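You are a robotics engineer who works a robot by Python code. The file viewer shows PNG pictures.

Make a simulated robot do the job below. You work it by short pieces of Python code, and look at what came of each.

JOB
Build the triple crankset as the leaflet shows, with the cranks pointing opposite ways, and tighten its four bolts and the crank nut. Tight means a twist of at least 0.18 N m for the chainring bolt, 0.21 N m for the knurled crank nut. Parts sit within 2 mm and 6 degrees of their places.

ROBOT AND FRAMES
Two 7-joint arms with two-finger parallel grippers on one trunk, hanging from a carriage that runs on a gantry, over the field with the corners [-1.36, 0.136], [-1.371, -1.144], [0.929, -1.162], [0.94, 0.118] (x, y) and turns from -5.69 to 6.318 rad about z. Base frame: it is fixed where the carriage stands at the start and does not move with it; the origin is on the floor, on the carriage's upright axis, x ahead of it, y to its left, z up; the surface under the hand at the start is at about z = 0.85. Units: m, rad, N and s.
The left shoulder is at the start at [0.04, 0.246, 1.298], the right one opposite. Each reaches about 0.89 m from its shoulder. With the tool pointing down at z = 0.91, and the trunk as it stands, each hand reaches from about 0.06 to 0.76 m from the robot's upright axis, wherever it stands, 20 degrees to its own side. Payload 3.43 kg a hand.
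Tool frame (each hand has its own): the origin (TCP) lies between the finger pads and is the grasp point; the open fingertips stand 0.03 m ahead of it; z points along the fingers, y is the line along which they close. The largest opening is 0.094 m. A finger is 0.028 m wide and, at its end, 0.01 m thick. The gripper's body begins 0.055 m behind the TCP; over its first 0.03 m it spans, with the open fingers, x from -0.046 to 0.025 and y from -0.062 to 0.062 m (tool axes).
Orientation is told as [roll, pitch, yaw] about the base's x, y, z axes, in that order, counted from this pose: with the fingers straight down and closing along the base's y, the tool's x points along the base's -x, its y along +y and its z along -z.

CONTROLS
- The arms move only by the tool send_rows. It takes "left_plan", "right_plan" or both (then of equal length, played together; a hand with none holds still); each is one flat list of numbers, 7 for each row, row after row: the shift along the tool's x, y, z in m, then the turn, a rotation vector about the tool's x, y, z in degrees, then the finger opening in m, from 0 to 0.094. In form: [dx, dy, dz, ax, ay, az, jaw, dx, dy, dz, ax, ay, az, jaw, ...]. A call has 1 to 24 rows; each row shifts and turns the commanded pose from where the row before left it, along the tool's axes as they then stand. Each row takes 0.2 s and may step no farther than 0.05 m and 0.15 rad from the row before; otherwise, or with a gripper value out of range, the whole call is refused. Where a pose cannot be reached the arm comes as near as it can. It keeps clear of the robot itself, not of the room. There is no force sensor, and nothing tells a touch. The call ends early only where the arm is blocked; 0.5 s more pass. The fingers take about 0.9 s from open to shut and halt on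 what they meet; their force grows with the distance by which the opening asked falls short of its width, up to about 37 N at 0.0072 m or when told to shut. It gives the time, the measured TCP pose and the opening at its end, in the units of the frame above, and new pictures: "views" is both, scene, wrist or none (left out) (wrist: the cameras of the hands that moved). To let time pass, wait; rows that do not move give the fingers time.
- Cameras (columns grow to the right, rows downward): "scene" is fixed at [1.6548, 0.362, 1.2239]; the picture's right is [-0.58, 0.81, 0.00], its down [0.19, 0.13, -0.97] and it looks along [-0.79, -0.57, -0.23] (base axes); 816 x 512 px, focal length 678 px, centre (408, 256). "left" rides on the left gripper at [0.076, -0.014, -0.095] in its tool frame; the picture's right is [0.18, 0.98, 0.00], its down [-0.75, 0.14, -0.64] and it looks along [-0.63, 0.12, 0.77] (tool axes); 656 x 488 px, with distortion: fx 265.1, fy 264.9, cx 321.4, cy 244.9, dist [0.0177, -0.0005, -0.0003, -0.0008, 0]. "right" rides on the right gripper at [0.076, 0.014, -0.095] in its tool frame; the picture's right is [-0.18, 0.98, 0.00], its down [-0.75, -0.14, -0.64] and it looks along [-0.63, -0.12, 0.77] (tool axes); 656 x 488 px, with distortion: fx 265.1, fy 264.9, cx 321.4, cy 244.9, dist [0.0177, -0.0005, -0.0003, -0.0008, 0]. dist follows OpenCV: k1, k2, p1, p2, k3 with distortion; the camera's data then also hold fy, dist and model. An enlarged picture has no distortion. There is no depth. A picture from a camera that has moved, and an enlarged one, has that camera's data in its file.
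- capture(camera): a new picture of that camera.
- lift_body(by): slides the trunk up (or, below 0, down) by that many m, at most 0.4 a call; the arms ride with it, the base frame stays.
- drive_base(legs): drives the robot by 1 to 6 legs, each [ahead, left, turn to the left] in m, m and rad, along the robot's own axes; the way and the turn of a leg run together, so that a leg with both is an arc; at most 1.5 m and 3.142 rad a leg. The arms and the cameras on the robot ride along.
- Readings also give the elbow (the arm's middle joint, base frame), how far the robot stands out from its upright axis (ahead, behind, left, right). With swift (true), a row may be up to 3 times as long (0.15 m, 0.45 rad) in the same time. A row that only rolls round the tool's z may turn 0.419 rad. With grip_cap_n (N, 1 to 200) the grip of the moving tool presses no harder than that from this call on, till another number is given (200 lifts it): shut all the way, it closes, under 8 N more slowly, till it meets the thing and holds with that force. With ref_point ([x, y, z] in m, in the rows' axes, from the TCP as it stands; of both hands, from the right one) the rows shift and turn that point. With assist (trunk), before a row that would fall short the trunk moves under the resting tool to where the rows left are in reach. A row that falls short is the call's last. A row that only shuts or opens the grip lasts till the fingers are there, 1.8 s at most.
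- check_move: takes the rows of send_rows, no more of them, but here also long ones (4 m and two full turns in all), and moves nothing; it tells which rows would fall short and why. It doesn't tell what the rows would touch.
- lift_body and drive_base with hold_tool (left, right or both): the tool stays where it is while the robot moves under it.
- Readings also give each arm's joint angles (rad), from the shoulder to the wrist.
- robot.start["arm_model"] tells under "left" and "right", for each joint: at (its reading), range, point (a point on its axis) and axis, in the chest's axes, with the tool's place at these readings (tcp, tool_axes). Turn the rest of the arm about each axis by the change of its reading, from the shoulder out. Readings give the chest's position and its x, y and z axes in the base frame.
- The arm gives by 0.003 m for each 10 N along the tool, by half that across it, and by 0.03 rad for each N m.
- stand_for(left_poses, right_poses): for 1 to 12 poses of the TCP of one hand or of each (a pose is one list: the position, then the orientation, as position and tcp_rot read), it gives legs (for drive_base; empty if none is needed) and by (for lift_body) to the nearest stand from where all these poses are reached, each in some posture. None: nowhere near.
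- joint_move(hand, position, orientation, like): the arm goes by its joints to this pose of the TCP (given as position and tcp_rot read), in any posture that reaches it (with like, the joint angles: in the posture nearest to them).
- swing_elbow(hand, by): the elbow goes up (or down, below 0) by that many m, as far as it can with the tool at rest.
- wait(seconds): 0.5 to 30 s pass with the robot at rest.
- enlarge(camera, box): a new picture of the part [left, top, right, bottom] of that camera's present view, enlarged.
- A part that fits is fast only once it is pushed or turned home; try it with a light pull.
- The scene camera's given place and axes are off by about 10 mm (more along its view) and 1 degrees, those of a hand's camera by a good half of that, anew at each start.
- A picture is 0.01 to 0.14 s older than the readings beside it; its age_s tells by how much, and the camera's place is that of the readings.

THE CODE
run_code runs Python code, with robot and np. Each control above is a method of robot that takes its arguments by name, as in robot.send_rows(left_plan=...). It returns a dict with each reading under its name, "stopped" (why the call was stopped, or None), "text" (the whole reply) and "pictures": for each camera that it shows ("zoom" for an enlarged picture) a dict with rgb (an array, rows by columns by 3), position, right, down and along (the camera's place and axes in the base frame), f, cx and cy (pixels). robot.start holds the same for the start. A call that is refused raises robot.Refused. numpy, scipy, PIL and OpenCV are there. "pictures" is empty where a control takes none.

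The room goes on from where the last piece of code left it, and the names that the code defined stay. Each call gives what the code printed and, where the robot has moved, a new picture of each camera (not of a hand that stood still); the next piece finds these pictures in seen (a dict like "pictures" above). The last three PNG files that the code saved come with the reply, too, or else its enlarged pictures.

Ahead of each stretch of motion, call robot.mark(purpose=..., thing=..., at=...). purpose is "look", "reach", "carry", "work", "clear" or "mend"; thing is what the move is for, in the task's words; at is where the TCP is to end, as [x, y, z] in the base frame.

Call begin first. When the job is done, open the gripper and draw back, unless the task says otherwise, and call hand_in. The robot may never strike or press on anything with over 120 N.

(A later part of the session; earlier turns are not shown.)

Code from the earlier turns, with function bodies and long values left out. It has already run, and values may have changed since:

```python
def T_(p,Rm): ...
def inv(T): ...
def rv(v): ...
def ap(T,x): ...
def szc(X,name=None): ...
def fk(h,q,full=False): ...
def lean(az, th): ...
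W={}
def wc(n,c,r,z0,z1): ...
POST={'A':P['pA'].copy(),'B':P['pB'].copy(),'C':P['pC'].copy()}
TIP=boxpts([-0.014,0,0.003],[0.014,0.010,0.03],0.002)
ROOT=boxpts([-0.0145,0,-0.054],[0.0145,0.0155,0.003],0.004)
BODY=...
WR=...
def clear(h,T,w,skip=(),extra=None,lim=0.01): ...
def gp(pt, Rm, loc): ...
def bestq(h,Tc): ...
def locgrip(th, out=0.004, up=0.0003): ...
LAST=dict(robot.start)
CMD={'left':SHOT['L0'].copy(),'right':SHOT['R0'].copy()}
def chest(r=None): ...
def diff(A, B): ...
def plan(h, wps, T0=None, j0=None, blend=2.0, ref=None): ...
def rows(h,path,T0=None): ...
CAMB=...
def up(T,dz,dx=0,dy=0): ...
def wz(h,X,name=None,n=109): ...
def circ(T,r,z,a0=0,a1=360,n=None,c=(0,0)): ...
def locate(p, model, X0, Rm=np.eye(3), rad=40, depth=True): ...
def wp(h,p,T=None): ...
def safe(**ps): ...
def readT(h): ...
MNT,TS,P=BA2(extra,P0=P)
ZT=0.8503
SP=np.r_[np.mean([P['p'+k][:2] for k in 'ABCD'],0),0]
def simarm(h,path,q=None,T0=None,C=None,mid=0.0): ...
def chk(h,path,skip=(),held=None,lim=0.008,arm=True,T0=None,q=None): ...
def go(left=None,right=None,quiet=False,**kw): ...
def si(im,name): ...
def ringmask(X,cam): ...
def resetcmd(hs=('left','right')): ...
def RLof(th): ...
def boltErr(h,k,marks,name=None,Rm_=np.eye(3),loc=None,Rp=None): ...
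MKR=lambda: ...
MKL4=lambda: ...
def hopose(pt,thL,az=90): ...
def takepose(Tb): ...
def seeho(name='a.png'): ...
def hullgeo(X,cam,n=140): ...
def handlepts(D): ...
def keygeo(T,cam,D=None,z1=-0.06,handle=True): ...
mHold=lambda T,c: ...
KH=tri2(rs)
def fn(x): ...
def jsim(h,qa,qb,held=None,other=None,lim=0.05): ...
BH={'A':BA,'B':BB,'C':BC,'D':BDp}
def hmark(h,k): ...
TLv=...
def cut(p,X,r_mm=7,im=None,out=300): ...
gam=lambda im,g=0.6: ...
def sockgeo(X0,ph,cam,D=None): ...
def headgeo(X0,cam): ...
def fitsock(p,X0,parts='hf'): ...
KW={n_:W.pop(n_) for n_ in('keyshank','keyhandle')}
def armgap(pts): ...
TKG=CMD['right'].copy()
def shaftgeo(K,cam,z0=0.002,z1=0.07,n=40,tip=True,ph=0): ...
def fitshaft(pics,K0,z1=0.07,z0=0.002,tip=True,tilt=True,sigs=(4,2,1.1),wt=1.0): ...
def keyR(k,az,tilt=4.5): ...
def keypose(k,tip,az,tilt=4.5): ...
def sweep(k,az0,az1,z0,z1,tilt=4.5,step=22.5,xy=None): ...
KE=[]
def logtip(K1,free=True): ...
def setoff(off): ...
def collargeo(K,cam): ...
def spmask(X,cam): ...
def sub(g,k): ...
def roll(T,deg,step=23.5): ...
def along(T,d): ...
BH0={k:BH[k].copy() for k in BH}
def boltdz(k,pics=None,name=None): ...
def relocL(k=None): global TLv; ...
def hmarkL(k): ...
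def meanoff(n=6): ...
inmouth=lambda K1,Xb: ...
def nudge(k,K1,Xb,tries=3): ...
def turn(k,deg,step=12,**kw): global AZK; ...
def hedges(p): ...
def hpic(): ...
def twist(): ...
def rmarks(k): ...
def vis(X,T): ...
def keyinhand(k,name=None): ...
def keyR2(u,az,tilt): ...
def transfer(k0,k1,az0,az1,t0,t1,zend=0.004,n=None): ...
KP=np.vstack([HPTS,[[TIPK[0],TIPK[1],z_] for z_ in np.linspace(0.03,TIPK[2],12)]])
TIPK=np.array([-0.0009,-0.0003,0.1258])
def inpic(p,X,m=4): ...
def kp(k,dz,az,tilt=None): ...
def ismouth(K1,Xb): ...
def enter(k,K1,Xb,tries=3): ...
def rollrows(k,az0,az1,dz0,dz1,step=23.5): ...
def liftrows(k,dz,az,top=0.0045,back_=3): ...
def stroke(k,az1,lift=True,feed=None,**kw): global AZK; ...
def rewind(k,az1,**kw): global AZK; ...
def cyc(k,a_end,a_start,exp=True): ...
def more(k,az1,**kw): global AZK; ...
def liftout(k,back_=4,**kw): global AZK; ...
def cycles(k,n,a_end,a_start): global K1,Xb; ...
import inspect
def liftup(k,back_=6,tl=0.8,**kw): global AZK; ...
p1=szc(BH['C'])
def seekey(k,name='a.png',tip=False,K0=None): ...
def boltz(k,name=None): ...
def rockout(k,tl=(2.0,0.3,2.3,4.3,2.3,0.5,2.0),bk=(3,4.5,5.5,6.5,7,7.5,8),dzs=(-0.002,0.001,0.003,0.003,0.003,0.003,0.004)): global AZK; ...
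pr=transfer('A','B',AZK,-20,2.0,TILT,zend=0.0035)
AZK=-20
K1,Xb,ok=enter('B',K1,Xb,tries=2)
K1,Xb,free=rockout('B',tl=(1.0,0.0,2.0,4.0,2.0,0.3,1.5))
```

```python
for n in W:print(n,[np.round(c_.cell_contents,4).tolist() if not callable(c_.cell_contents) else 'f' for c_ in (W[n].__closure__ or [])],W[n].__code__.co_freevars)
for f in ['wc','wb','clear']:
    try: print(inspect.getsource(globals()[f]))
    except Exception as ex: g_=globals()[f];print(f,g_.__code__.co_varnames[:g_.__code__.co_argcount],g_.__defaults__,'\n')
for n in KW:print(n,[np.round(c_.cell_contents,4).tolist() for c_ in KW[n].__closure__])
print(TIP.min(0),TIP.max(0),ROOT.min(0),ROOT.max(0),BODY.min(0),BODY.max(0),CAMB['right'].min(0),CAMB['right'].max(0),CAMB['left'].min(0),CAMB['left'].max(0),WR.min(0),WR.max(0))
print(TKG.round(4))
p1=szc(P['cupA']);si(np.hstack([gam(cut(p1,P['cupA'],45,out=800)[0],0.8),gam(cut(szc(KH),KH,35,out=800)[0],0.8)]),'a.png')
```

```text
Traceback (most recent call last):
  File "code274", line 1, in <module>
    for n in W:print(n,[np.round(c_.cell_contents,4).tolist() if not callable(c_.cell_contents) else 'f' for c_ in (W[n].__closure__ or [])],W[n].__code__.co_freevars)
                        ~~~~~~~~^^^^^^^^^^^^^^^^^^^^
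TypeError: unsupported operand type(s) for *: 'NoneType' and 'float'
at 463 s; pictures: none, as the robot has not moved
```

```python
def cl(f):
    o=[]
    for n,c_ in zip(f.__code__.co_freevars,f.__closure__ or []):
        v=c_.cell_contents
        try:v=np.round(v,4).tolist()
        except Exception:pass
        o.append((n,v))
    return o
for n in W:print(n,cl(W[n]))
for n in KW:print(n,cl(KW[n]))
print(TIP.min(0),TIP.max(0),ROOT.min(0),ROOT.max(0),BODY.min(0),BODY.max(0),CAMB['right'].min(0),CAMB['right'].max(0),CAMB['left'].min(0),CAMB['left'].max(0),WR.min(0),WR.max(0))
print(TKG.round(4))
p1=szc(P['cupA']);si(np.hstack([gam(cut(p1,P['cupA'],45,out=800)[0],0.8),gam(cut(szc(KH),KH,35,out=800)[0],0.8)]),'a.png')
```

```text
table [('Rm', None), ('hi', [1.235, 0.04, 0.0]), ('lo', [-1.2, -0.65, -0.05])]
rack_big [('Rm', None), ('hi', [0.7145, -0.1555, 0.046]), ('lo', [0.7015, -0.3075, 0.0])]
rackb_big [('Rm', None), ('hi', [0.7185, -0.1555, 0.006]), ('lo', [0.6975, -0.3075, 0.0])]
rack_small [('Rm', None), ('hi', [0.7645, -0.1855, 0.03]), ('lo', [0.7515, -0.2775, 0.0])]
rackb_small [('Rm', None), ('hi', [0.7685, -0.1855, 0.006]), ('lo', [0.7475, -0.2775, 0.0])]
rack_blue [('Rm', None), ('hi', [0.8145, -0.1735, 0.036]), ('lo', [0.8015, -0.2895, 0.0])]
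rackb_blue [('Rm', None), ('hi', [0.8185, -0.1735, 0.006]), ('lo', [0.7975, -0.2895, 0.0])]
plate [('Rm', None), ('hi', [0.992, -0.123, 0.012]), ('lo', [0.912, -0.365, 0.0])]
jcrank [('Rm', None), ('hi', [0.968, -0.168, 0.034]), ('lo', [0.938, -0.355, 0.0])]
clamp [('Rm', None), ('hi', [0.98, -0.305, 0.042]), ('lo', [0.925, -0.322, 0.0])]
spider [('r', 0.048), ('z0', 0.03), ('z1', 0.04)]
hub [('r', 0.018), ('z0', 0), ('z1', 0.0593)]
spindle [('r', 0.0085), ('z0', 0), ('z1', 0.158)]
thread [('r', 0.004), ('z0', 0), ('z1', 0.17)]
postA [('r', 0.005), ('z0', 0.04), ('z1', 0.0579)]
postB [('r', 0.005), ('z0', 0.04), ('z1', 0.0579)]
postC [('r', 0.005), ('z0', 0.04), ('z1', 0.0579)]
postD [('r', 0.005), ('z0', 0.04), ('z1', 0.0579)]
pega1 [('r', 0.0072), ('z0', 0), ('z1', 0.0082)]
nuba1 [('r', 0.0045), ('z0', 0), ('z1', 0.0112)]
pega2 [('r', 0.0072), ('z0', 0), ('z1', 0.0082)]
nuba2 [('r', 0.0045), ('z0', 0), ('z1', 0.0112)]
pega3 [('r', 0.0072), ('z0', 0), ('z1', 0.0082)]
nuba3 [('r', 0.0045), ('z0', 0), ('z1', 0.0112)]
pega4 [('r', 0.0072), ('z0', 0), ('z1', 0.0082)]
nuba4 [('r', 0.0045), ('z0', 0), ('z1', 0.0112)]
pegb1 [('r', 0.0072), ('z0', 0), ('z1', 0.0082)]
nubb1 [('r', 0.0045), ('z0', 0), ('z1', 0.0112)]
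pegb2 [('r', 0.0072), ('z0', 0), ('z1', 0.0082)]
nubb2 [('r', 0.0045), ('z0', 0), ('z1', 0.0112)]
pegb3 [('r', 0.0072), ('z0', 0), ('z1', 0.0082)]
nubb3 [('r', 0.0045), ('z0', 0), ('z1', 0.0112)]
pegb4 [('r', 0.0072), ('z0', 0), ('z1', 0.0082)]
nubb4 [('r', 0.0045), ('z0', 0), ('z1', 0.0112)]
tube0 [('r', 0.006), ('z0', 0), ('z1', 0.0135)]
tube1 [('r', 0.006), ('z0', 0), ('z1', 0.0135)]
tube2 [('r', 0.006), ('z0', 0), ('z1', 0.0135)]
tube3 [('r', 0.006), ('z0', 0), ('z1', 0.0135)]
cupA [('r', 0.022), ('z0', 0), ('z1', 0.02)]
cupB [('r', 0.022), ('z0', 0), ('z1', 0.02)]
sleeve [('r', 0.013), ('z0', 0), ('z1', 0.044)]
nut [('r', 0.014), ('z0', 0), ('z1', 0.014)]
keyholder [('r', 0.018), ('z0', 0), ('z1', 0.055)]
crank [('Rm', None), ('hi', [1.211, -0.186, 0.016]), ('lo', [1.176, -0.387, 0.0])]
red0 [('r', 0.0221), ('z0', 0), ('z1', 0.0117)]
red1 [('r', 0.0221), ('z0', 0), ('z1', 0.0117)]
red2 [('r', 0.0218), ('z0', 0), ('z1', 0.0125)]
red3 [('r', 0.0218), ('z0', 0), ('z1', 0.0125)]
red4 [('r', 0.0218), ('z0', 0), ('z1', 0.0125)]
red5 [('r', 0.0218), ('z0', 0), ('z1', 0.0125)]
shelf [('Rm', None), ('hi', [1.161, -0.394, 0.075]), ('lo', [0.741, -0.6, 0.055])]
legL [('Rm', None), ('hi', [0.755, -0.398, 0.06]), ('lo', [0.744, -0.6, 0.0])]
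legR [('Rm', None), ('hi', [1.156, -0.401, 0.06]), ('lo', [1.145, -0.6, 0.0])]
leaflet []
cogs [('Rm', None), ('hi', [0.66, -0.22, 0.15]), ('lo', [0.15, -0.42, 0.0])]
hub2 [('r', 0.05), ('z0', 0), ('z1', 0.18)]
bigon []
blueon []
smallon [('r', 0.058), ('z0', 0.0561), ('z1', 0.0591)]
boltC [('r', 0.0078), ('z0', 0.058), ('z1', 0.0696)]
boltB [('r', 0.0078), ('z0', 0.058), ('z1', 0.0696)]
boltA [('r', 0.0078), ('z0', 0.058), ('z1', 0.0656)]
boltD [('r', 0.0078), ('z0', 0.058), ('z1', 0.0696)]
keyshank [('r', 0.006), ('z0', 0), ('z1', 0.11)]
keyhandle [('Rm', None), ('hi', [1.149, -0.326, 0.127]), ('lo', [1.068, -0.343, 0.106])]
[-0.014  0.     0.003] [0.014 0.01  0.03 ] [-0.0145  0.     -0.054 ] [0.0145 0.0155 0.003 ] [-0.046 -0.049 -0.105] [ 0.025  0.049 -0.055] [ 0.02 -0.02 -0.13] [ 0.1084  0.0362 -0.0825] [ 0.02   -0.0362 -0.13  ] [ 0.1084  0.02   -0.0825] [-0.05 -0.05 -0.22] [ 0.05  0.05 -0.11]
[[ 1.     -0.0052  0.      1.1066]
 [-0.0052 -1.      0.     -0.3336]
 [ 0.      0.     -1.      0.9842]
 [ 0.      0.      0.      1.    ]]
at 463 s; pictures: a.png
```

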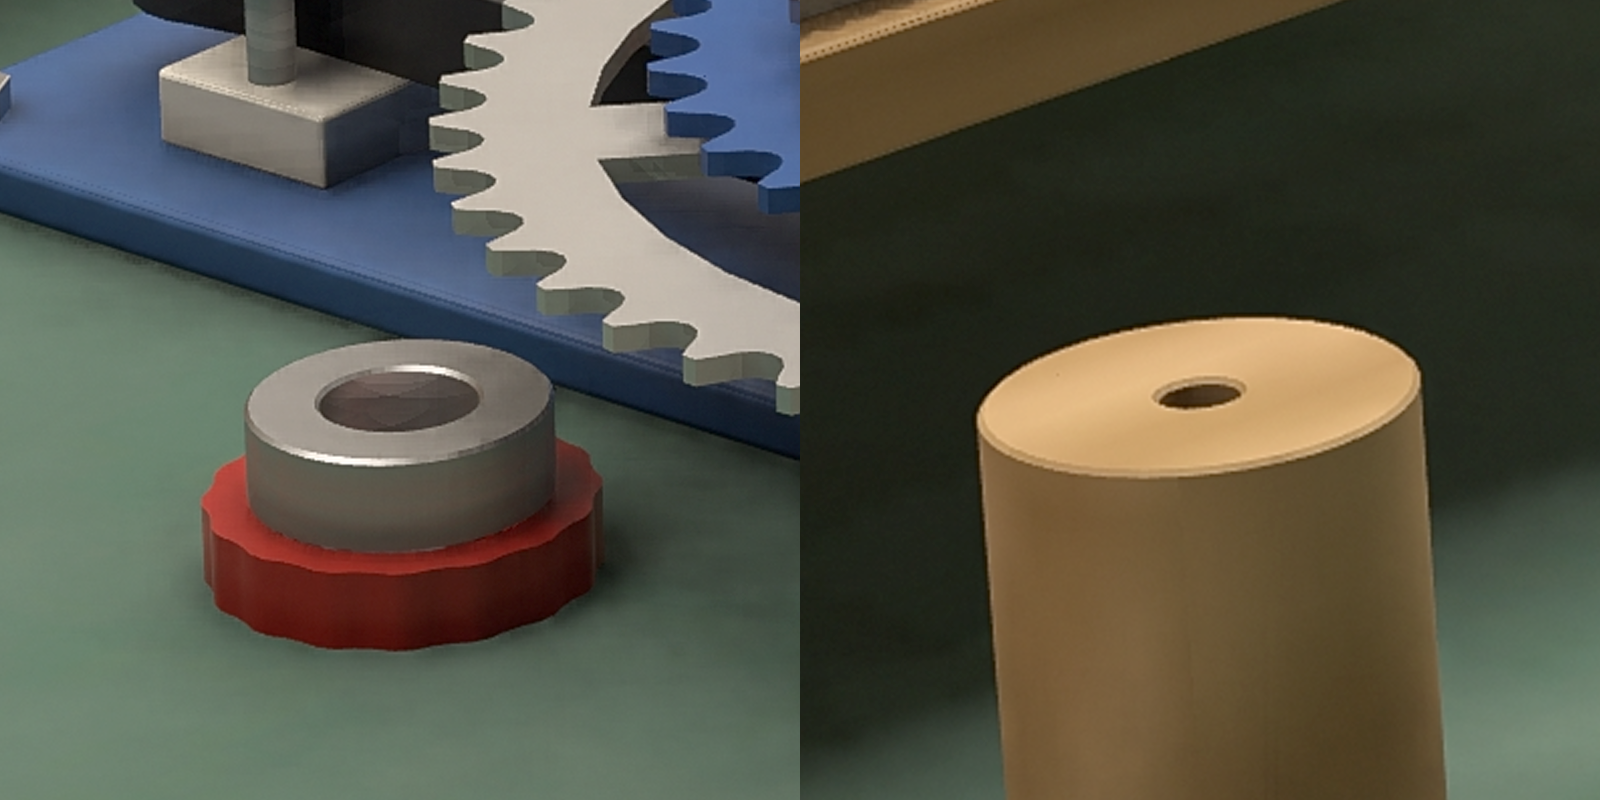

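```python
for j in 'ABCD':wc('bolt'+j,POST[j][:2],0.0078,0.058,0.0605);wc('head'+j,POST[j][:2],0.0048,0.058,0.0657)
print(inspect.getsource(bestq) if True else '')
print([ (r_,W['bigon'](np.array([[SP[0]+r_,SP[1],ZT+0.042]]))) for r_ in (0.095,0.1)],[ (z_,W['bigon'](np.array([[SP[0]+0.085,SP[1],ZT+z_]]))) for z_ in (0.03,0.05)])
def Rlean(az,th,camup):return lean(az+180,-th) if camup else lean(az,th)
def loclean(th,out,up_,camup):return locgrip(th,out,up_)*([-1,1,1] if camup else 1)
def gpose(pt,az,th,camup,out=0.002,up_=0.0):return gp(pt,Rlean(az,th,camup),loclean(th,out,up_,camup))
W.update(KW)
XA=np.r_[P['cupA'][:2],ZT+0.0098]
C0=chest()
for camup in (True,False):
  for th in ((33,40) if camup else (43,)):
    for az_ in (-120,-100,-80,-20,0,20,40,60):
        T=gpose(XA,az_,th,camup);c_=clear('right',T,0.05,('cupA',),None,0.008)
        out=[]
        for h in ('right','left'):
            q_,m_=bestq(h,inv(C0)@T);out.append('%s m%.2f'%(h,m_)+(' gap %.3f'%armgap(ap(C0,fk(h,q_,True)[1]))[0] if m_>0 else ''))
        print(camup,th,az_,out,[(float(a_),b_,c2) for a_,b_,c2 in c_[:3]])
```

```text
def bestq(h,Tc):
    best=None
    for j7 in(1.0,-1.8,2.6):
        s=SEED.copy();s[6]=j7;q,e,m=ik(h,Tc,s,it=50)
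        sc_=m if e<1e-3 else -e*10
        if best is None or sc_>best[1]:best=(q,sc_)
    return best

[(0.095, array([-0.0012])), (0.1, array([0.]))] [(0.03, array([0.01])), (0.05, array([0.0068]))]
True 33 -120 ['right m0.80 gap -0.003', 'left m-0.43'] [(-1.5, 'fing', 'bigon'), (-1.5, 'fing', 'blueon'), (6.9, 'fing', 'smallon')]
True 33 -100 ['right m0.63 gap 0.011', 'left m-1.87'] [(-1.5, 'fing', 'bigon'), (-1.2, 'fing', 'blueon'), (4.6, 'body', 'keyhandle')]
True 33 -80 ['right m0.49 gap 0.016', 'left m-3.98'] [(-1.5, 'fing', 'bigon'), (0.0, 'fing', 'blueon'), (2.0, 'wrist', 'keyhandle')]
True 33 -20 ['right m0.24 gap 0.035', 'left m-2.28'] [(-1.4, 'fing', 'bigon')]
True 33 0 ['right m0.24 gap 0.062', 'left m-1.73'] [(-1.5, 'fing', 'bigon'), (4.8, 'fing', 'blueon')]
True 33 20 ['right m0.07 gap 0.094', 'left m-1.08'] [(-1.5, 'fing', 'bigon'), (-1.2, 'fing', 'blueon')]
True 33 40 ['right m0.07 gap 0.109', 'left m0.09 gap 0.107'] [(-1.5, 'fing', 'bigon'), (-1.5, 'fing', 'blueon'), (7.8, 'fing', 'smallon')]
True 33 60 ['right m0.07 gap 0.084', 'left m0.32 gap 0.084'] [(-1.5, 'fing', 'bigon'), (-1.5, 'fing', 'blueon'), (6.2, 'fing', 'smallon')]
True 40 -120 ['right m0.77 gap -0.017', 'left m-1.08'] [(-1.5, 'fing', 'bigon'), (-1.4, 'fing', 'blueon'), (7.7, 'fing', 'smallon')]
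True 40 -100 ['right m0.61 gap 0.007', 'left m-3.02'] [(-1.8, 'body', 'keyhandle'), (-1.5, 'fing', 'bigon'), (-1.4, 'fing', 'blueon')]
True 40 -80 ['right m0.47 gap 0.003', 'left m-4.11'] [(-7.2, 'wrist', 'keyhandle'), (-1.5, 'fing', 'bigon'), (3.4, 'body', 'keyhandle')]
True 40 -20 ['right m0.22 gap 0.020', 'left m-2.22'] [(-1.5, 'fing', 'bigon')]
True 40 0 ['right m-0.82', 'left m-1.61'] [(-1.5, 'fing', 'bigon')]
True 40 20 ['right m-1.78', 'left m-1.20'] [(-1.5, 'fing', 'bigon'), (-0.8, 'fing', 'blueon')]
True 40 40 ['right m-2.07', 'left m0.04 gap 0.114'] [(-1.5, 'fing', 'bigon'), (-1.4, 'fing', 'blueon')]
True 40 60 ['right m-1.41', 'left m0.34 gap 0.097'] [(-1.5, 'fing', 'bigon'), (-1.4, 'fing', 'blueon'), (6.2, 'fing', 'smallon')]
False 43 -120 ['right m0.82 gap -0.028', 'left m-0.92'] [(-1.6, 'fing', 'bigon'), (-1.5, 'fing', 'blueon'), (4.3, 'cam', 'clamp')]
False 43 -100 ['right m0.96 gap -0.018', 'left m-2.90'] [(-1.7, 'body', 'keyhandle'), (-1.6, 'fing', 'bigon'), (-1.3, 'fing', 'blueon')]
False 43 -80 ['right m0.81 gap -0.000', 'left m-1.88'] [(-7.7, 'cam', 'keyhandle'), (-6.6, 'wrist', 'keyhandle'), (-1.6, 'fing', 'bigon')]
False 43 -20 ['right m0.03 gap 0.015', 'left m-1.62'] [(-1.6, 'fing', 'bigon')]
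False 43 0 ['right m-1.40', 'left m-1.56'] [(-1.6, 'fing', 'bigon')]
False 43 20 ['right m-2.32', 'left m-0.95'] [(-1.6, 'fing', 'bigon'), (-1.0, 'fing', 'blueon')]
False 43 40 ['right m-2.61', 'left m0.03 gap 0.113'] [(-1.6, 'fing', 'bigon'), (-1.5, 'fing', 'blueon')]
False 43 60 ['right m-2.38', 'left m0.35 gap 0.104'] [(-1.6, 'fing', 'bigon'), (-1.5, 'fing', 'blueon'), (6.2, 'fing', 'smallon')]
at 463 s; pictures: none, as the robot has not moved
```

```python
XA=np.r_[P['cupA'][:2],ZT+0.0015]
res=[]
for th in (33,37,41,45):
    for az_ in (-40,-32,-25,-18,-10):
        T=gpose(XA,az_,th,True,out=0.003);c_=sorted(clear('right',T,0.056,('cupA','table'),None,0.02)+clear('right',T,0.043,('cupA','table'),None,0.02))
        q_,m_=bestq('right',inv(C0)@T);ag=armgap(ap(C0,fk('right',q_,True)[1]));seen_={}
        for a_,b_,c2 in c_:seen_.setdefault((b_,c2),float(a_))
        print(th,az_,'m%.2f gap %.3f %s'%(m_,ag[0],ag[1]),np.round(q_,1),list(seen_.items())[:3])
print(chest()[:3,3],np.round(LAST['right_joint angles'],2))
```

```text
33 -40 m0.20 gap 0.011 keyhandle [ 1.   0.4 -1.7  1.  -1.2  0.3  2.8] [(('fing', 'bigon'), 0.3), (('body', 'keyhandle'), 3.9), (('fing', 'plate'), 7.4)]
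33 -32 m0.25 gap 0.017 keyhandle [ 1.1  0.3 -1.8  0.9 -1.2  0.4  2.7] [(('fing', 'bigon'), 0.3), (('fing', 'plate'), 9.5), (('body', 'keyhandle'), 9.6)]
33 -25 m0.24 gap 0.023 keyhandle [ 1.1  0.2 -1.9  0.8 -1.2  0.5  2.6] [(('fing', 'bigon'), -0.3), (('fing', 'plate'), 12.1), (('body', 'keyhandle'), 15.9)]
33 -18 m0.24 gap 0.031 keyhandle [ 1.2  0.1 -2.1  0.8 -1.2  0.6  2.5] [(('fing', 'bigon'), -0.9), (('fing', 'plate'), 15.3), (('fing', 'blueon'), 19.8)]
33 -10 m0.24 gap 0.042 keyhandle [ 1.2  0.  -2.2  0.7 -1.2  0.6  2.4] [(('fing', 'bigon'), -1.1), (('fing', 'blueon'), 15.0), (('fing', 'plate'), 19.6)]
37 -40 m0.24 gap 0.001 keyhandle [ 1.1  0.3 -1.7  0.8 -1.2  0.5  2.8] [(('wrist', 'keyhandle'), -0.7), (('body', 'keyhandle'), 1.8), (('fing', 'bigon'), 2.4)]
37 -32 m0.25 gap 0.006 keyhandle [ 1.1  0.2 -1.9  0.8 -1.2  0.6  2.7] [(('fing', 'bigon'), 2.4), (('body', 'keyhandle'), 6.6), (('wrist', 'keyhandle'), 8.3)]
37 -25 m0.26 gap 0.013 keyhandle [ 1.1  0.1 -2.1  0.7 -1.2  0.7  2.6] [(('fing', 'bigon'), -0.2), (('body', 'keyhandle'), 13.2), (('fing', 'plate'), 13.7)]
37 -18 m0.29 gap 0.023 keyhandle [ 1.2  0.  -2.3  0.6 -1.2  0.8  2.5] [(('fing', 'bigon'), -0.2), (('fing', 'plate'), 16.9)]
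37 -10 m0.12 gap 0.036 keyhandle [ 1.2 -0.1 -2.4  0.6 -1.1  0.9  2.5] [(('fing', 'bigon'), -1.1), (('fing', 'blueon'), 17.0)]
41 -40 m0.25 gap -0.010 keyhandle [ 1.1  0.2 -1.9  0.7 -1.2  0.6  2.7] [(('wrist', 'keyhandle'), -6.6), (('body', 'keyhandle'), 2.1), (('fing', 'bigon'), 4.0)]
41 -32 m0.29 gap -0.004 keyhandle [ 1.1  0.1 -2.1  0.6 -1.2  0.8  2.6] [(('wrist', 'keyhandle'), 2.0), (('fing', 'bigon'), 4.0), (('body', 'keyhandle'), 6.9)]
41 -25 m0.24 gap 0.004 keyhandle [ 1.2  0.  -2.3  0.6 -1.1  1.   2.6] [(('fing', 'bigon'), 2.1), (('wrist', 'keyhandle'), 7.9), (('body', 'keyshank'), 12.4)]
41 -18 m0.06 gap 0.016 keyhandle [ 1.2 -0.  -2.5  0.6 -1.   1.1  2.6] [(('fing', 'bigon'), -0.6), (('fing', 'plate'), 18.6), (('wrist', 'keyhandle'), 19.5)]
41 -10 m-0.50 gap 0.050 keyhandle [ 1.2 -0.1 -2.6  0.6 -0.9  1.2  2.6] [(('fing', 'bigon'), -0.9), (('fing', 'blueon'), 19.1)]
45 -40 m0.29 gap -0.020 keyhandle [ 1.1  0.2 -2.1  0.6 -1.2  0.9  2.7] [(('wrist', 'keyhandle'), -4.0), (('wrist', 'keyshank'), 1.3), (('body', 'keyhandle'), 2.1)]
45 -32 m0.22 gap -0.014 keyhandle [ 1.1  0.1 -2.3  0.5 -1.   1.1  2.7] [(('wrist', 'keyhandle'), -3.1), (('body', 'keyshank'), 3.7), (('fing', 'bigon'), 5.6)]
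45 -25 m0.04 gap -0.003 keyhandle [ 1.2 -0.  -2.5  0.5 -0.9  1.2  2.8] [(('wrist', 'keyhandle'), 2.8), (('fing', 'bigon'), 3.7), (('body', 'keyshank'), 10.4)]
45 -18 m-0.54 gap 0.030 keyhandle [ 1.2 -0.1 -2.6  0.5 -0.8  1.3  2.8] [(('fing', 'bigon'), 1.4), (('wrist', 'keyhandle'), 14.7), (('body', 'keyholder'), 18.7)]
45 -10 m-1.18 gap 0.074 keyhandle [ 1.2 -0.1 -2.6  0.5 -0.7  1.4  2.8] [(('fing', 'bigon'), -0.7)]
[ 0.6196 -0.1011  1.4371] [ 1.54  0.24 -1.96  1.88 -1.22 -0.12  1.59]
at 463 s; pictures: none, as the robot has not moved
```

```python
def locedge(th,out,hb=0.0):
    # camera-up lean: tool-frame point on the part's axis, hb below the pad's bottom edge; the low corner is 'out' outward of the axis
    t=np.radians(th);u=np.array([np.sin(t),0,-np.cos(t)]);return np.array([-0.014+out/np.cos(t),0,0.03])-hb*u
def cuppose(base,az,th=22,out=0.017,hb=0.0146):return gp(base,lean(az+180,-th),locedge(th,out,hb))
XA0=np.r_[P['cupA'][:2],ZT];XA1=np.r_[SP[:2],ZT+0.0593]
def near(h,T,ws,skip,held=None,lim=0.02):
    seen_={}
    for a_,b_,c2 in sorted(sum([clear(h,T,w_,skip,held,lim) for w_ in ws],[])):seen_.setdefault(b_+':'+c2,float(a_))
    return list(seen_.items())[:4]
for th,out in ((22,0.017),(22,0.019),(24,0.018)):
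  for az_ in (-36,-28,-20):
    T=cuppose(XA0,az_,th,out);q_,m_=bestq('right',inv(C0)@T);ag=armgap(ap(C0,fk('right',q_,True)[1]))
    print('pick',th,out,az_,'m%.2f gap %.3f %s'%(m_,ag[0],ag[1]),np.round(q_,1),near('right',T,(0.054,0.033),('cupA','table')))
  for az_ in (-90,-45,-28,0):
    T=cuppose(XA1,az_,th,out);q_,m_=bestq('right',inv(C0)@T);ag=armgap(ap(C0,fk('right',q_,True)[1]))
    print('  place',az_,'m%.2f gap %.3f %s'%(m_,ag[0],ag[1]),np.round(q_,1),near('right',T,(0.042,0.033),('cupA','table')))
for n in KW:W.pop(n)
BH['H']=KH.copy();POST['H']=KH.copy();BH0['H']=KH.copy()
setoff(meanoff())
tip0=ap(CMD['right'],TIPK)
Tup=gp(tip0+[0.006,0.002,0.014],keyR('B',AZK+3,1.5),TIPK);Tmid=gp(np.r_[1.04,-0.19,0.935],lean(-50,0),TIPK);Th=kp('H',0.004,-0.3,0)
prH=plan('right',[(Tup,0.02),(Tmid,0.042),(up(Th,0.015),0.042),(Th,0.012)],ref=TIPK)
print(chk('right',prH,held=KP,skip=()),safe(right=prH))
```

```text
pick 22 0.017 -36 m0.14 gap 0.041 keyhandle [ 1.   0.4 -1.6  1.1 -1.2  0.   2.9] [('fing:bigon', 5.9), ('body:keyhandle', 11.3), ('fing:plate', 17.9)]
pick 22 0.017 -28 m0.24 gap 0.046 keyhandle [ 1.1  0.4 -1.7  1.1 -1.2  0.1  2.8] [('fing:bigon', 3.9), ('body:keyhandle', 16.9)]
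pick 22 0.017 -20 m0.25 gap 0.052 keyhandle [ 1.1  0.3 -1.8  1.1 -1.2  0.2  2.7] [('fing:bigon', 1.0)]
  place -90 m0.57 gap 0.036 leaflet [ 1.   0.7 -1.7  1.9 -0.8 -0.4 -2.2] [('body:spindle', 4.8), ('fing:headD', 5.0), ('fing:headA', 5.4), ('fing:boltD', 6.8)]
  place -45 m0.27 gap 0.074 thread [ 1.3  0.5 -2.   1.7 -0.9  0.1 -2.7] [('body:spindle', 4.8), ('fing:headB', 7.1), ('fing:headD', 7.3), ('fing:smallon', 7.9)]
  place -28 m0.08 gap 0.074 thread [ 1.4  0.3 -2.2  1.7 -0.8  0.2 -2.9] [('fing:headB', 2.6), ('body:spindle', 4.8), ('fing:boltB', 6.5), ('fing:smallon', 7.9)]
  place 0 m0.17 gap 0.074 thread [ 1.3  0.2 -2.   1.5 -1.2  0.1  2.8] [('body:spindle', 4.8), ('fing:headA', 5.0), ('fing:headB', 5.4), ('fing:boltA', 6.8)]
pick 22 0.019 -36 m0.15 gap 0.040 keyhandle [ 1.   0.4 -1.6  1.1 -1.2  0.   2.9] [('fing:bigon', 8.1), ('body:keyhandle', 10.1), ('fing:plate', 19.2)]
pick 22 0.019 -28 m0.24 gap 0.045 keyhandle [ 1.1  0.4 -1.7  1.1 -1.2  0.1  2.8] [('fing:bigon', 6.0), ('body:keyhandle', 15.9)]
pick 22 0.019 -20 m0.25 gap 0.051 keyhandle [ 1.1  0.3 -1.8  1.  -1.2  0.2  2.7] [('fing:bigon', 3.1)]
  place -90 m0.58 gap 0.036 leaflet [ 1.   0.7 -1.7  1.9 -0.8 -0.4 -2.2] [('fing:headD', 2.8), ('fing:headA', 3.3), ('fing:boltA', 5.7), ('fing:boltD', 5.7)]
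  place -45 m0.27 gap 0.075 thread [ 1.3  0.5 -2.   1.7 -0.9  0.1 -2.7] [('body:spindle', 6.4), ('fing:headB', 7.1), ('fing:smallon', 7.1), ('fing:headD', 7.4)]
  place -28 m0.08 gap 0.075 thread [ 1.4  0.3 -2.2  1.7 -0.8  0.2 -2.9] [('fing:headB', 2.6), ('fing:boltB', 5.9), ('body:spindle', 6.4), ('fing:smallon', 7.1)]
  place 0 m0.18 gap 0.075 thread [ 1.3  0.2 -2.   1.5 -1.2  0.1  2.8] [('fing:headA', 2.8), ('fing:headB', 3.3), ('fing:boltA', 5.7), ('fing:boltB', 5.7)]
pick 24 0.018 -36 m0.17 gap 0.035 keyhandle [ 1.   0.4 -1.6  1.1 -1.2  0.1  2.8] [('fing:bigon', 8.0), ('body:keyhandle', 8.1), ('fing:plate', 18.9)]
pick 24 0.018 -28 m0.25 gap 0.041 keyhandle [ 1.1  0.3 -1.8  1.  -1.2  0.2  2.7] [('fing:bigon', 5.9), ('body:keyhandle', 14.3)]
pick 24 0.018 -20 m0.25 gap 0.048 keyhandle [ 1.1  0.3 -1.8  1.  -1.2  0.2  2.6] [('fing:bigon', 3.2)]
  place -90 m0.58 gap 0.033 leaflet [ 1.   0.7 -1.7  1.9 -0.8 -0.3 -2.2] [('fing:headD', 3.6), ('fing:headA', 4.0), ('fing:boltD', 5.4), ('fing:boltA', 5.5)]
  place -45 m0.25 gap 0.077 thread [ 1.3  0.5 -2.   1.7 -0.9  0.1 -2.8] [('fing:smallon', 6.8), ('fing:headB', 6.9), ('fing:headD', 7.1), ('fing:spindle', 8.0)]
  place -28 m0.07 gap 0.077 thread [ 1.4  0.3 -2.2  1.6 -0.8  0.2 -2.9] [('fing:headB', 2.1), ('fing:boltB', 5.4), ('fing:smallon', 6.8), ('fing:spindle', 8.0)]
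  place 0 m0.20 gap 0.077 thread [ 1.3  0.2 -2.   1.5 -1.2  0.2  2.8] [('fing:headA', 3.6), ('fing:headB', 4.0), ('fing:boltA', 5.4), ('fing:boltB', 5.5)]
right 15 rows; near: [(3.7, 14, 'held', 'keyholder'), (5.5, 0, 'held', 'headB')] | arm gap 0.139 leaflet, ik err 0.0000, margin 0.24 [ 1.76  0.56 -2.32  1.69 -0.91  0.09 -0.47]
(3.7, np.float64(0.13929538231592792), np.float64(1.0007172170016351e-07)) True
at 463 s; pictures: scene
```

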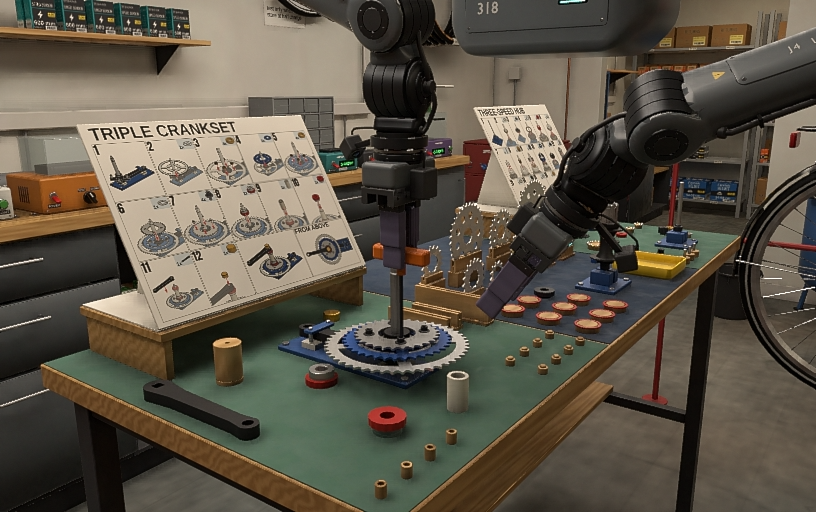

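```python
robot.mark(purpose='carry',thing='hex key back to its holder',at=list(map(float,Th[:3,3])))
go(right=prH);AZK=-0.3;TILT=0
relocL();K1,Xb=seekey('H',tip=True)
for nm,p_ in (('scene',szc(KH)),('left',wp('left',wz('left',KH),TLv))):
    uv,X,s_=locate(p_,mHold,KH,rad=20,depth=False);print(nm,((X-KH)*1000).round(2),round(s_,2))
```

```text
right pos [ 1.104  -0.3367  1.0346] read-cmd [-2.93 -2.96 -0.07  0.24  0.13 -0.68] w 0.0169 q [ 1.69  0.62 -2.2   1.68 -1.    0.04 -0.51] elb [ 0.951 -0.525  1.455]
H tip - head [-3.59 -2.23  3.25] tilt 0.5 (0.92) tip - cmd [-3.6 -2.2 -0.8] tip - read [-0.4  0.2 -0.7]
scene [-0.07 -0.05  0.34] 0.85
left [-0.25 -0.21  0.47] 0.88
at 467 s; pictures: scene, right, a.png
```

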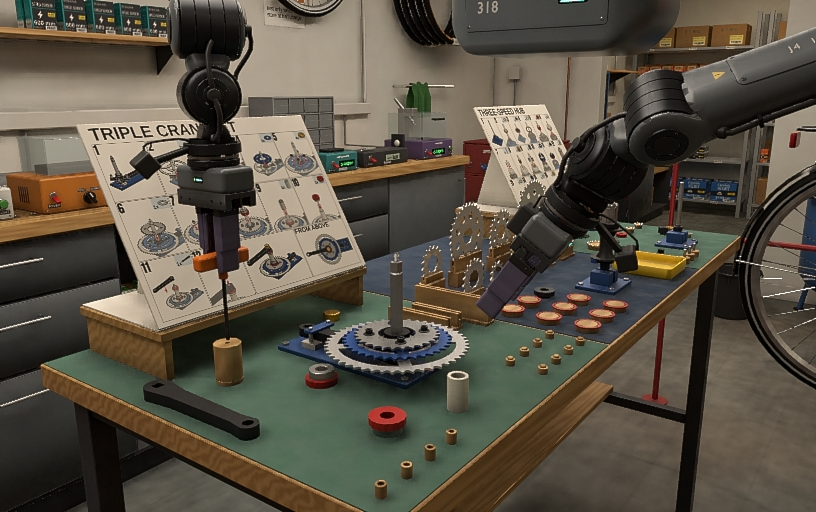

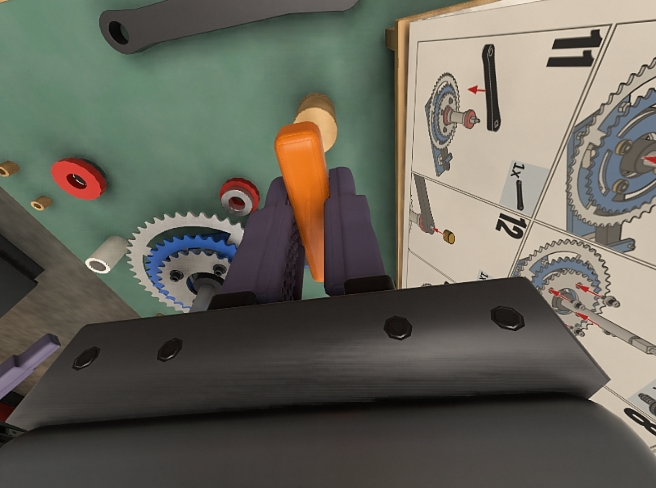

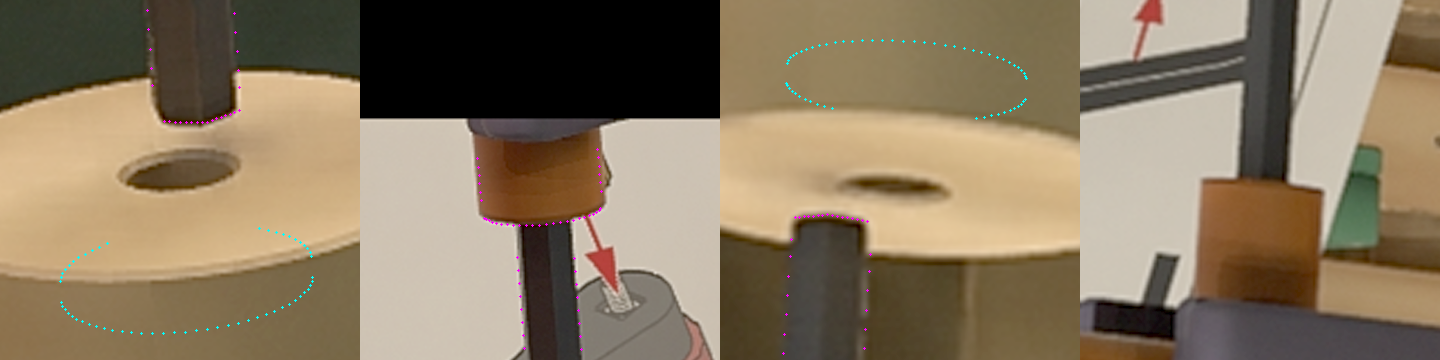

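```python
BH['H']=KH+[-0.0001,-0.0001,0.0004]
m0=meanoff();e0=logtip(K1,True);setoff(0.62*e0+0.38*m0)
go(right=[(kp('H',0.003,AZK),0.0),(kp('H',0.0017,AZK),0.0)],quiet=True)
relocL();K1,Xb=seekey('H',tip=True);print(logtip(K1,True)*1000,e0*1000,m0*1000)
```

```text
H tip - head [-0.91  0.19  1.81] tilt 0.4 (0.89) tip - cmd [-0.9  0.2  0.1] tip - read [-0.1 -0.   0.6]
[-6.412   0.209  -6.9839] [-6.8715 -0.8286 -7.3838] [-3.2786  1.4019 -6.6335]
at 468 s; pictures: scene, a.png
```

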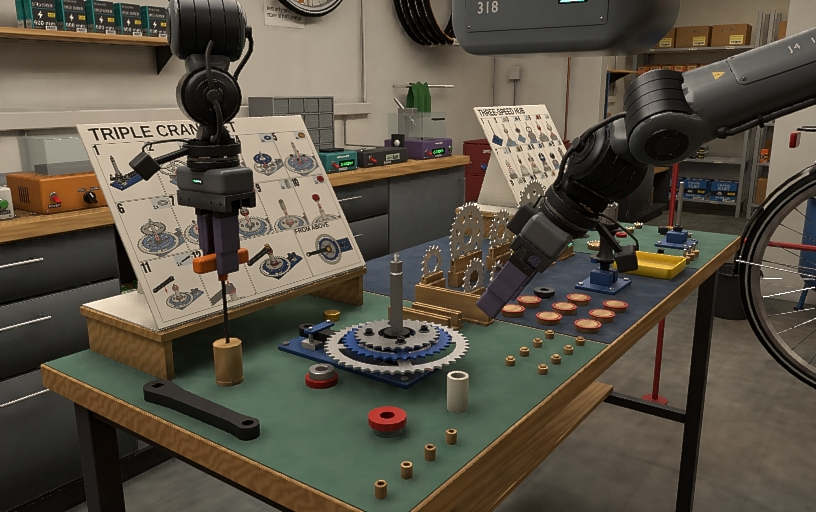

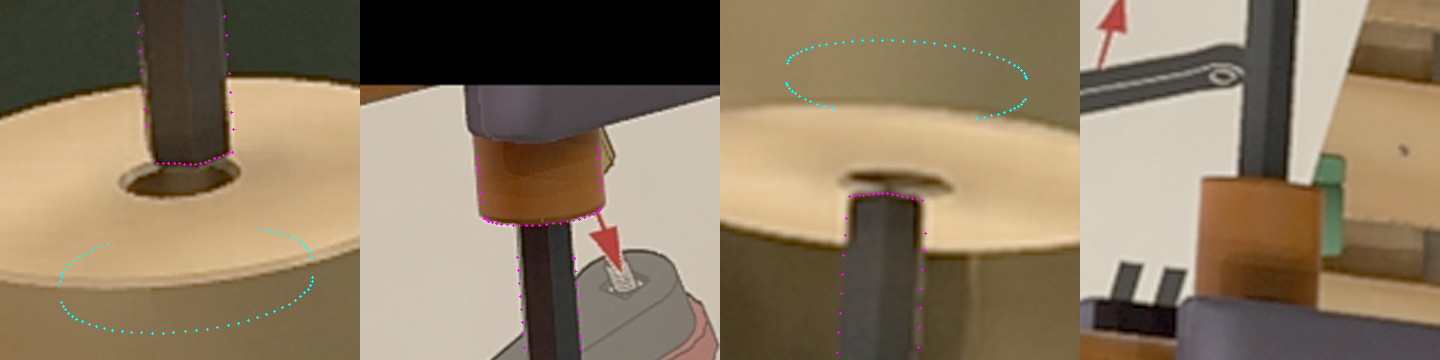

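```python
setoff(0.75*KE[-1][0]+0.25*KE[-2][0])
go(right=[(kp('H',0.0012,AZK),0.0),(kp('H',-0.001,AZK),0.0),(kp('H',-0.003,AZK),0.0)],quiet=True)
relocL();K1,Xb=seekey('H');print(logtip(K1,True)*1000,diff(CMD['right'],readT('right')))
```

```text
H tip - head [-0.15 -0.3  -1.82] tilt 0.7 (0.86) tip - cmd [-0.1 -0.3  1.2] tip - read [-1.1 -0.2  0.9]
[-6.6729 -0.3458 -5.9033] [ 1.41 -0.76  0.25  0.32  0.2  -0.7 ]
at 469 s; pictures: scene, right, a.png
```

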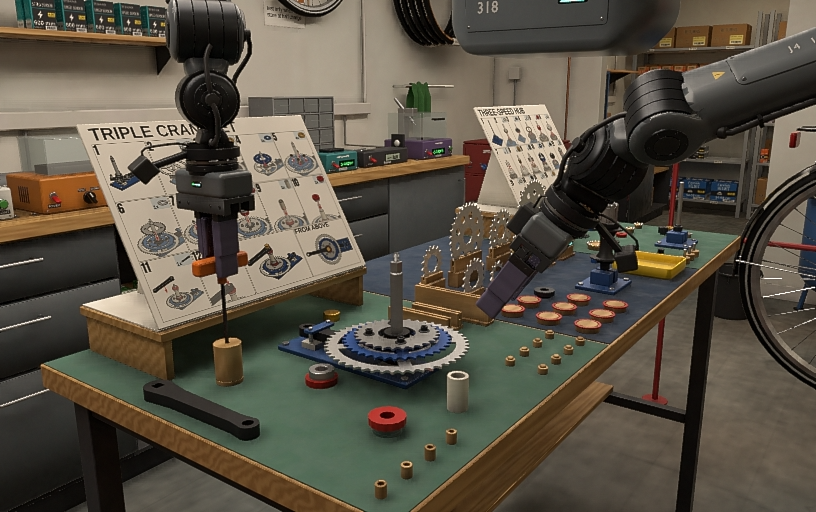

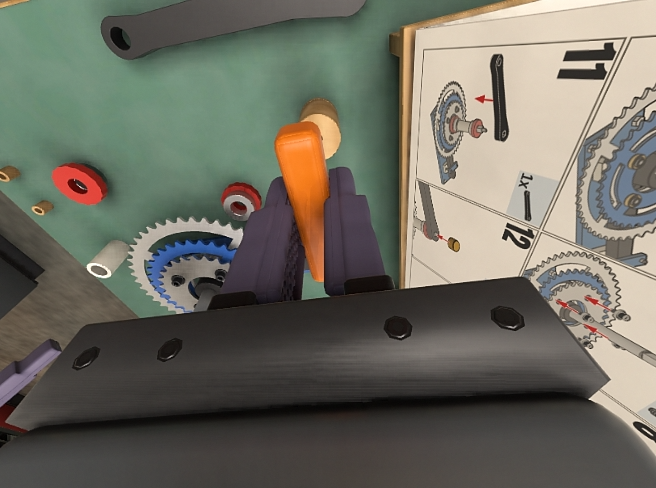

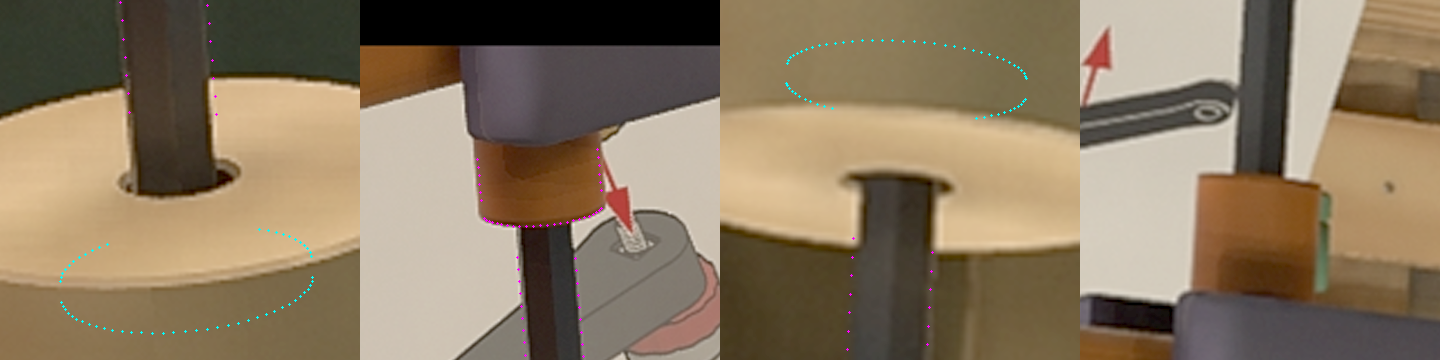

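```python
print(np.degrees(K1[:2,2]).round(2))
setoff(0.4*KE[-1][0]+0.4*KE[-2][0]+0.2*KE[-3][0])
ax_=K1[:3,2]*np.sign(K1[2,2]);Rc=rv(0.8*np.cross(ax_,[0,0,1.]))@CMD['right'][:3,:3]
Tend=gp(BH['H']+[0,0,-0.0497],Rc,TIPK)
pr=plan('right',[(up(Tend,0.006),0.016),(Tend,0.005)],ref=TIPK,blend=1.0)
robot.mark(purpose='carry',thing='hex key into its holder',at=list(map(float,Tend[:3,3])))
go(right=pr)
uv,X,s_=locate(szc(KH),mHold,KH,rad=20,depth=False);print(((X-KH)*1000).round(2),round(s_,2))
si(gam(cut(szc(KH+[0,0,0.03]),KH+[0,0,0.03],50,out=700)[0],0.8),'a.png')
```

```text
[ 0.68 -0.12]
right pos [ 1.1072 -0.3341  0.9831] read-cmd [ 0.66 -0.57  1.51  0.18  0.29 -0.75] w 0.0169 q [ 1.54  0.59 -2.17  1.57 -0.96 -0.02 -0.57] elb [ 0.956 -0.514  1.413]
[-0.07 -0.04  0.31] 0.84
at 470 s; pictures: scene, right, a.png
```

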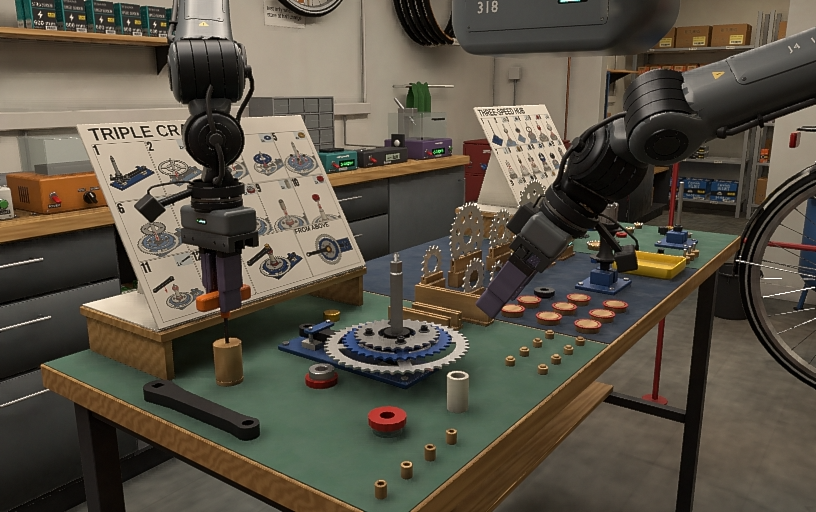

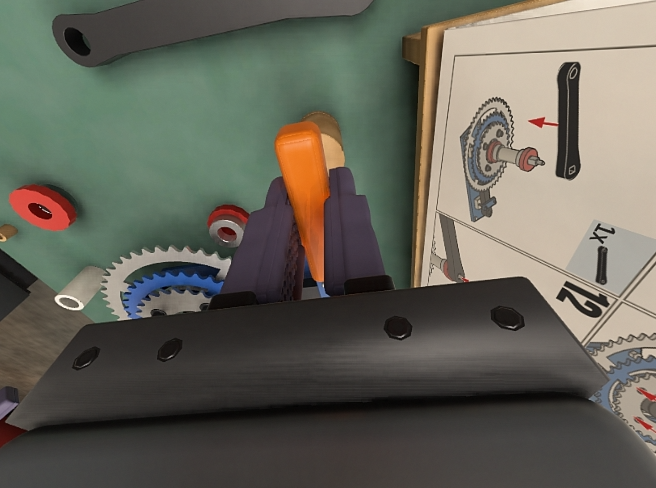

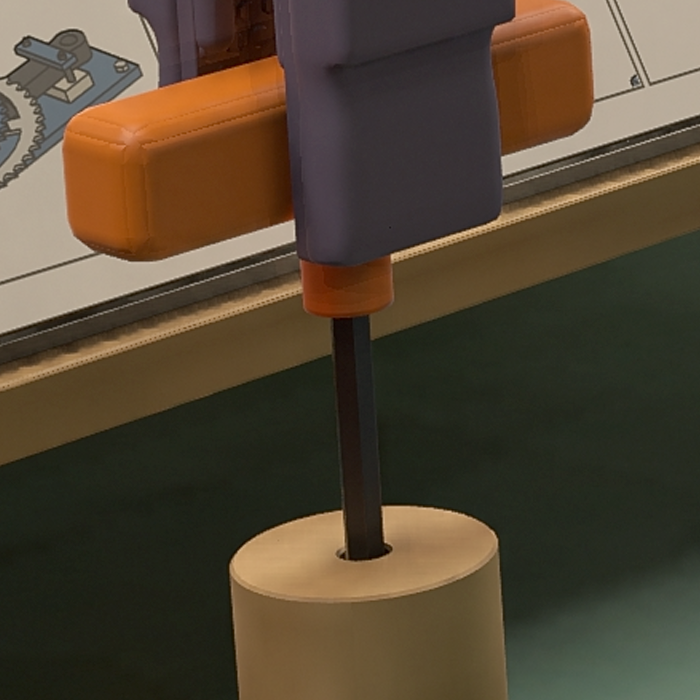

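```python
W.update(KW)
TH_A=23;OUT_A=0.018;HB_A=0.0150
TgA=cuppose(XA0,-29,TH_A,OUT_A,HB_A);TpA=along(TgA,-0.03)
T0=CMD['right'].copy()
def ycam(T):return np.degrees(np.arctan2(T[1,0],T[0,0]))
wps=[(up(T0,0.04),0.02,0.05),(T_([1.09,-0.29,1.035],lean(-70,0)),0.042,0.052,0.3),(T_([1.085,-0.245,1.0],lean(-150,-10)),0.042,0.052,0.3),(along(TgA,-0.075),0.042,0.052,0.3),(TpA,0.02,0.052)]
pr=[(T0,0.03),(T0,0.04)]+plan('right',wps,j0=0.04)
print(chk('right',pr,skip=('keyshank',)))
print([(i,near('right',T,(j,),(),None,0.012)[:2]) for i,(T,j) in enumerate(pr) if near('right',T,(j,),(),None,0.012)])
print(robot.check_move(right_plan=rows('right',pr[:24]))['text'],len(pr))
o=simarm('right',pr+plan('right',[(TgA,0.01)],T0=TpA));print(np.round([x_[0] for x_ in o[::3]],2),o[-1][0].round(2))
HA=inv(TgA)@T_(XA0,np.eye(3))
CUPP=np.vstack([circ(0.022,0,24)[0],circ(0.022,0.008,24)[0],circ(0.017,0.0195,24)[0]]) if False else np.vstack([np.c_[r_*np.cos(np.linspace(0,2*np.pi,36)),r_*np.sin(np.linspace(0,2*np.pi,36)),np.full(36,z_)] for r_,z_ in((0.022,0),(0.022,0.008),(0.017,0.014),(0.017,0.0195))])
heldA=ap(HA,CUPP)
cp=lambda x,y,z,az_:cuppose(np.array([x,y,z]),az_,TH_A,OUT_A,HB_A)
wl=[(cp(XA0[0]+0.002,XA0[1],ZT+0.005,-29),0.005),(cp(XA0[0]+0.03,XA0[1]+0.001,ZT+0.011,-20),0.015),(cp(XA0[0]+0.035,XA0[1]+0.01,ZT+0.07,-10),0.03),(cp(1.03,-0.19,ZT+0.185,0),0.042),(cp(SP[0],SP[1],ZT+0.185,0),0.03),(cp(SP[0],SP[1],ZT+0.1615,0),0.012)]
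pl_=plan('right',wl,T0=TgA,j0=0.033)
print([(i,near('right',T,(0.033,),('cupA','table'),heldA,0.012)[:2]) for i,(T,j) in enumerate(pl_)])
o2=simarm('right',pl_,q=o[-1][0],T0=TgA);print(min(x_[2] for x_ in o2),max(x_[1] for x_ in o2),min(armgap(x_[3]) for x_ in o2),o2[-1][0].round(2))
```

```text
right 21 rows; near: [(-1.5, 0, 'fing', 'keyhandle')] | arm gap 0.065 keyhandle, ik err 0.0000, margin 0.05 [ 1.09  0.39 -1.61  1.1  -1.31  0.08  2.75]
(-1.5, np.float64(0.06504385834520071), np.float64(1.1148511208983494e-07))
[(0, [('fing:keyhandle', 5.5), ('fing:keyshank', 8.2)]), (1, [('fing:keyhandle', 10.5)]), (2, [('fing:keyhandle', 11.2)]), (20, [('fing:bigon', 9.6)])]
every row is in reach 21
[[ 1.54  0.58 -2.17  1.58 -0.95 -0.03 -0.58]
 [ 1.58  0.6  -2.16  1.62 -0.99 -0.02 -0.56]
 [ 1.57  0.62 -2.04  1.67 -1.1  -0.05  0.04]
 [ 1.49  0.56 -1.9   1.66 -1.23 -0.11  0.96]
 [ 1.38  0.42 -1.81  1.48 -1.37 -0.09  1.81]
 [ 1.24  0.38 -1.68  1.23 -1.42  0.04  2.44]
 [ 1.11  0.41 -1.6   1.12 -1.35  0.09  2.76]
 [ 1.08  0.39 -1.61  1.1  -1.31  0.08  2.74]
 [ 1.05  0.37 -1.63  1.06 -1.27  0.07  2.73]] [ 1.04  0.36 -1.63  1.05 -1.26  0.07  2.73]
[(0, [('fing:bigon', 5.5)]), (1, [('fing:bigon', 7.2)]), (2, []), (3, [('held:bigon', 10.7)]), (4, [('held:bigon', 8.5)]), (5, []), (6, []), (7, []), (8, []), (9, []), (10, []), (11, []), (12, []), (13, []), (14, [])]
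0.0 0.00016678240986957402 (np.float64(0.04381320723729204), 'keyhandle') [ 1.4   0.33 -1.78  1.7  -1.42  0.2   2.93]
at 470 s; pictures: scene
```

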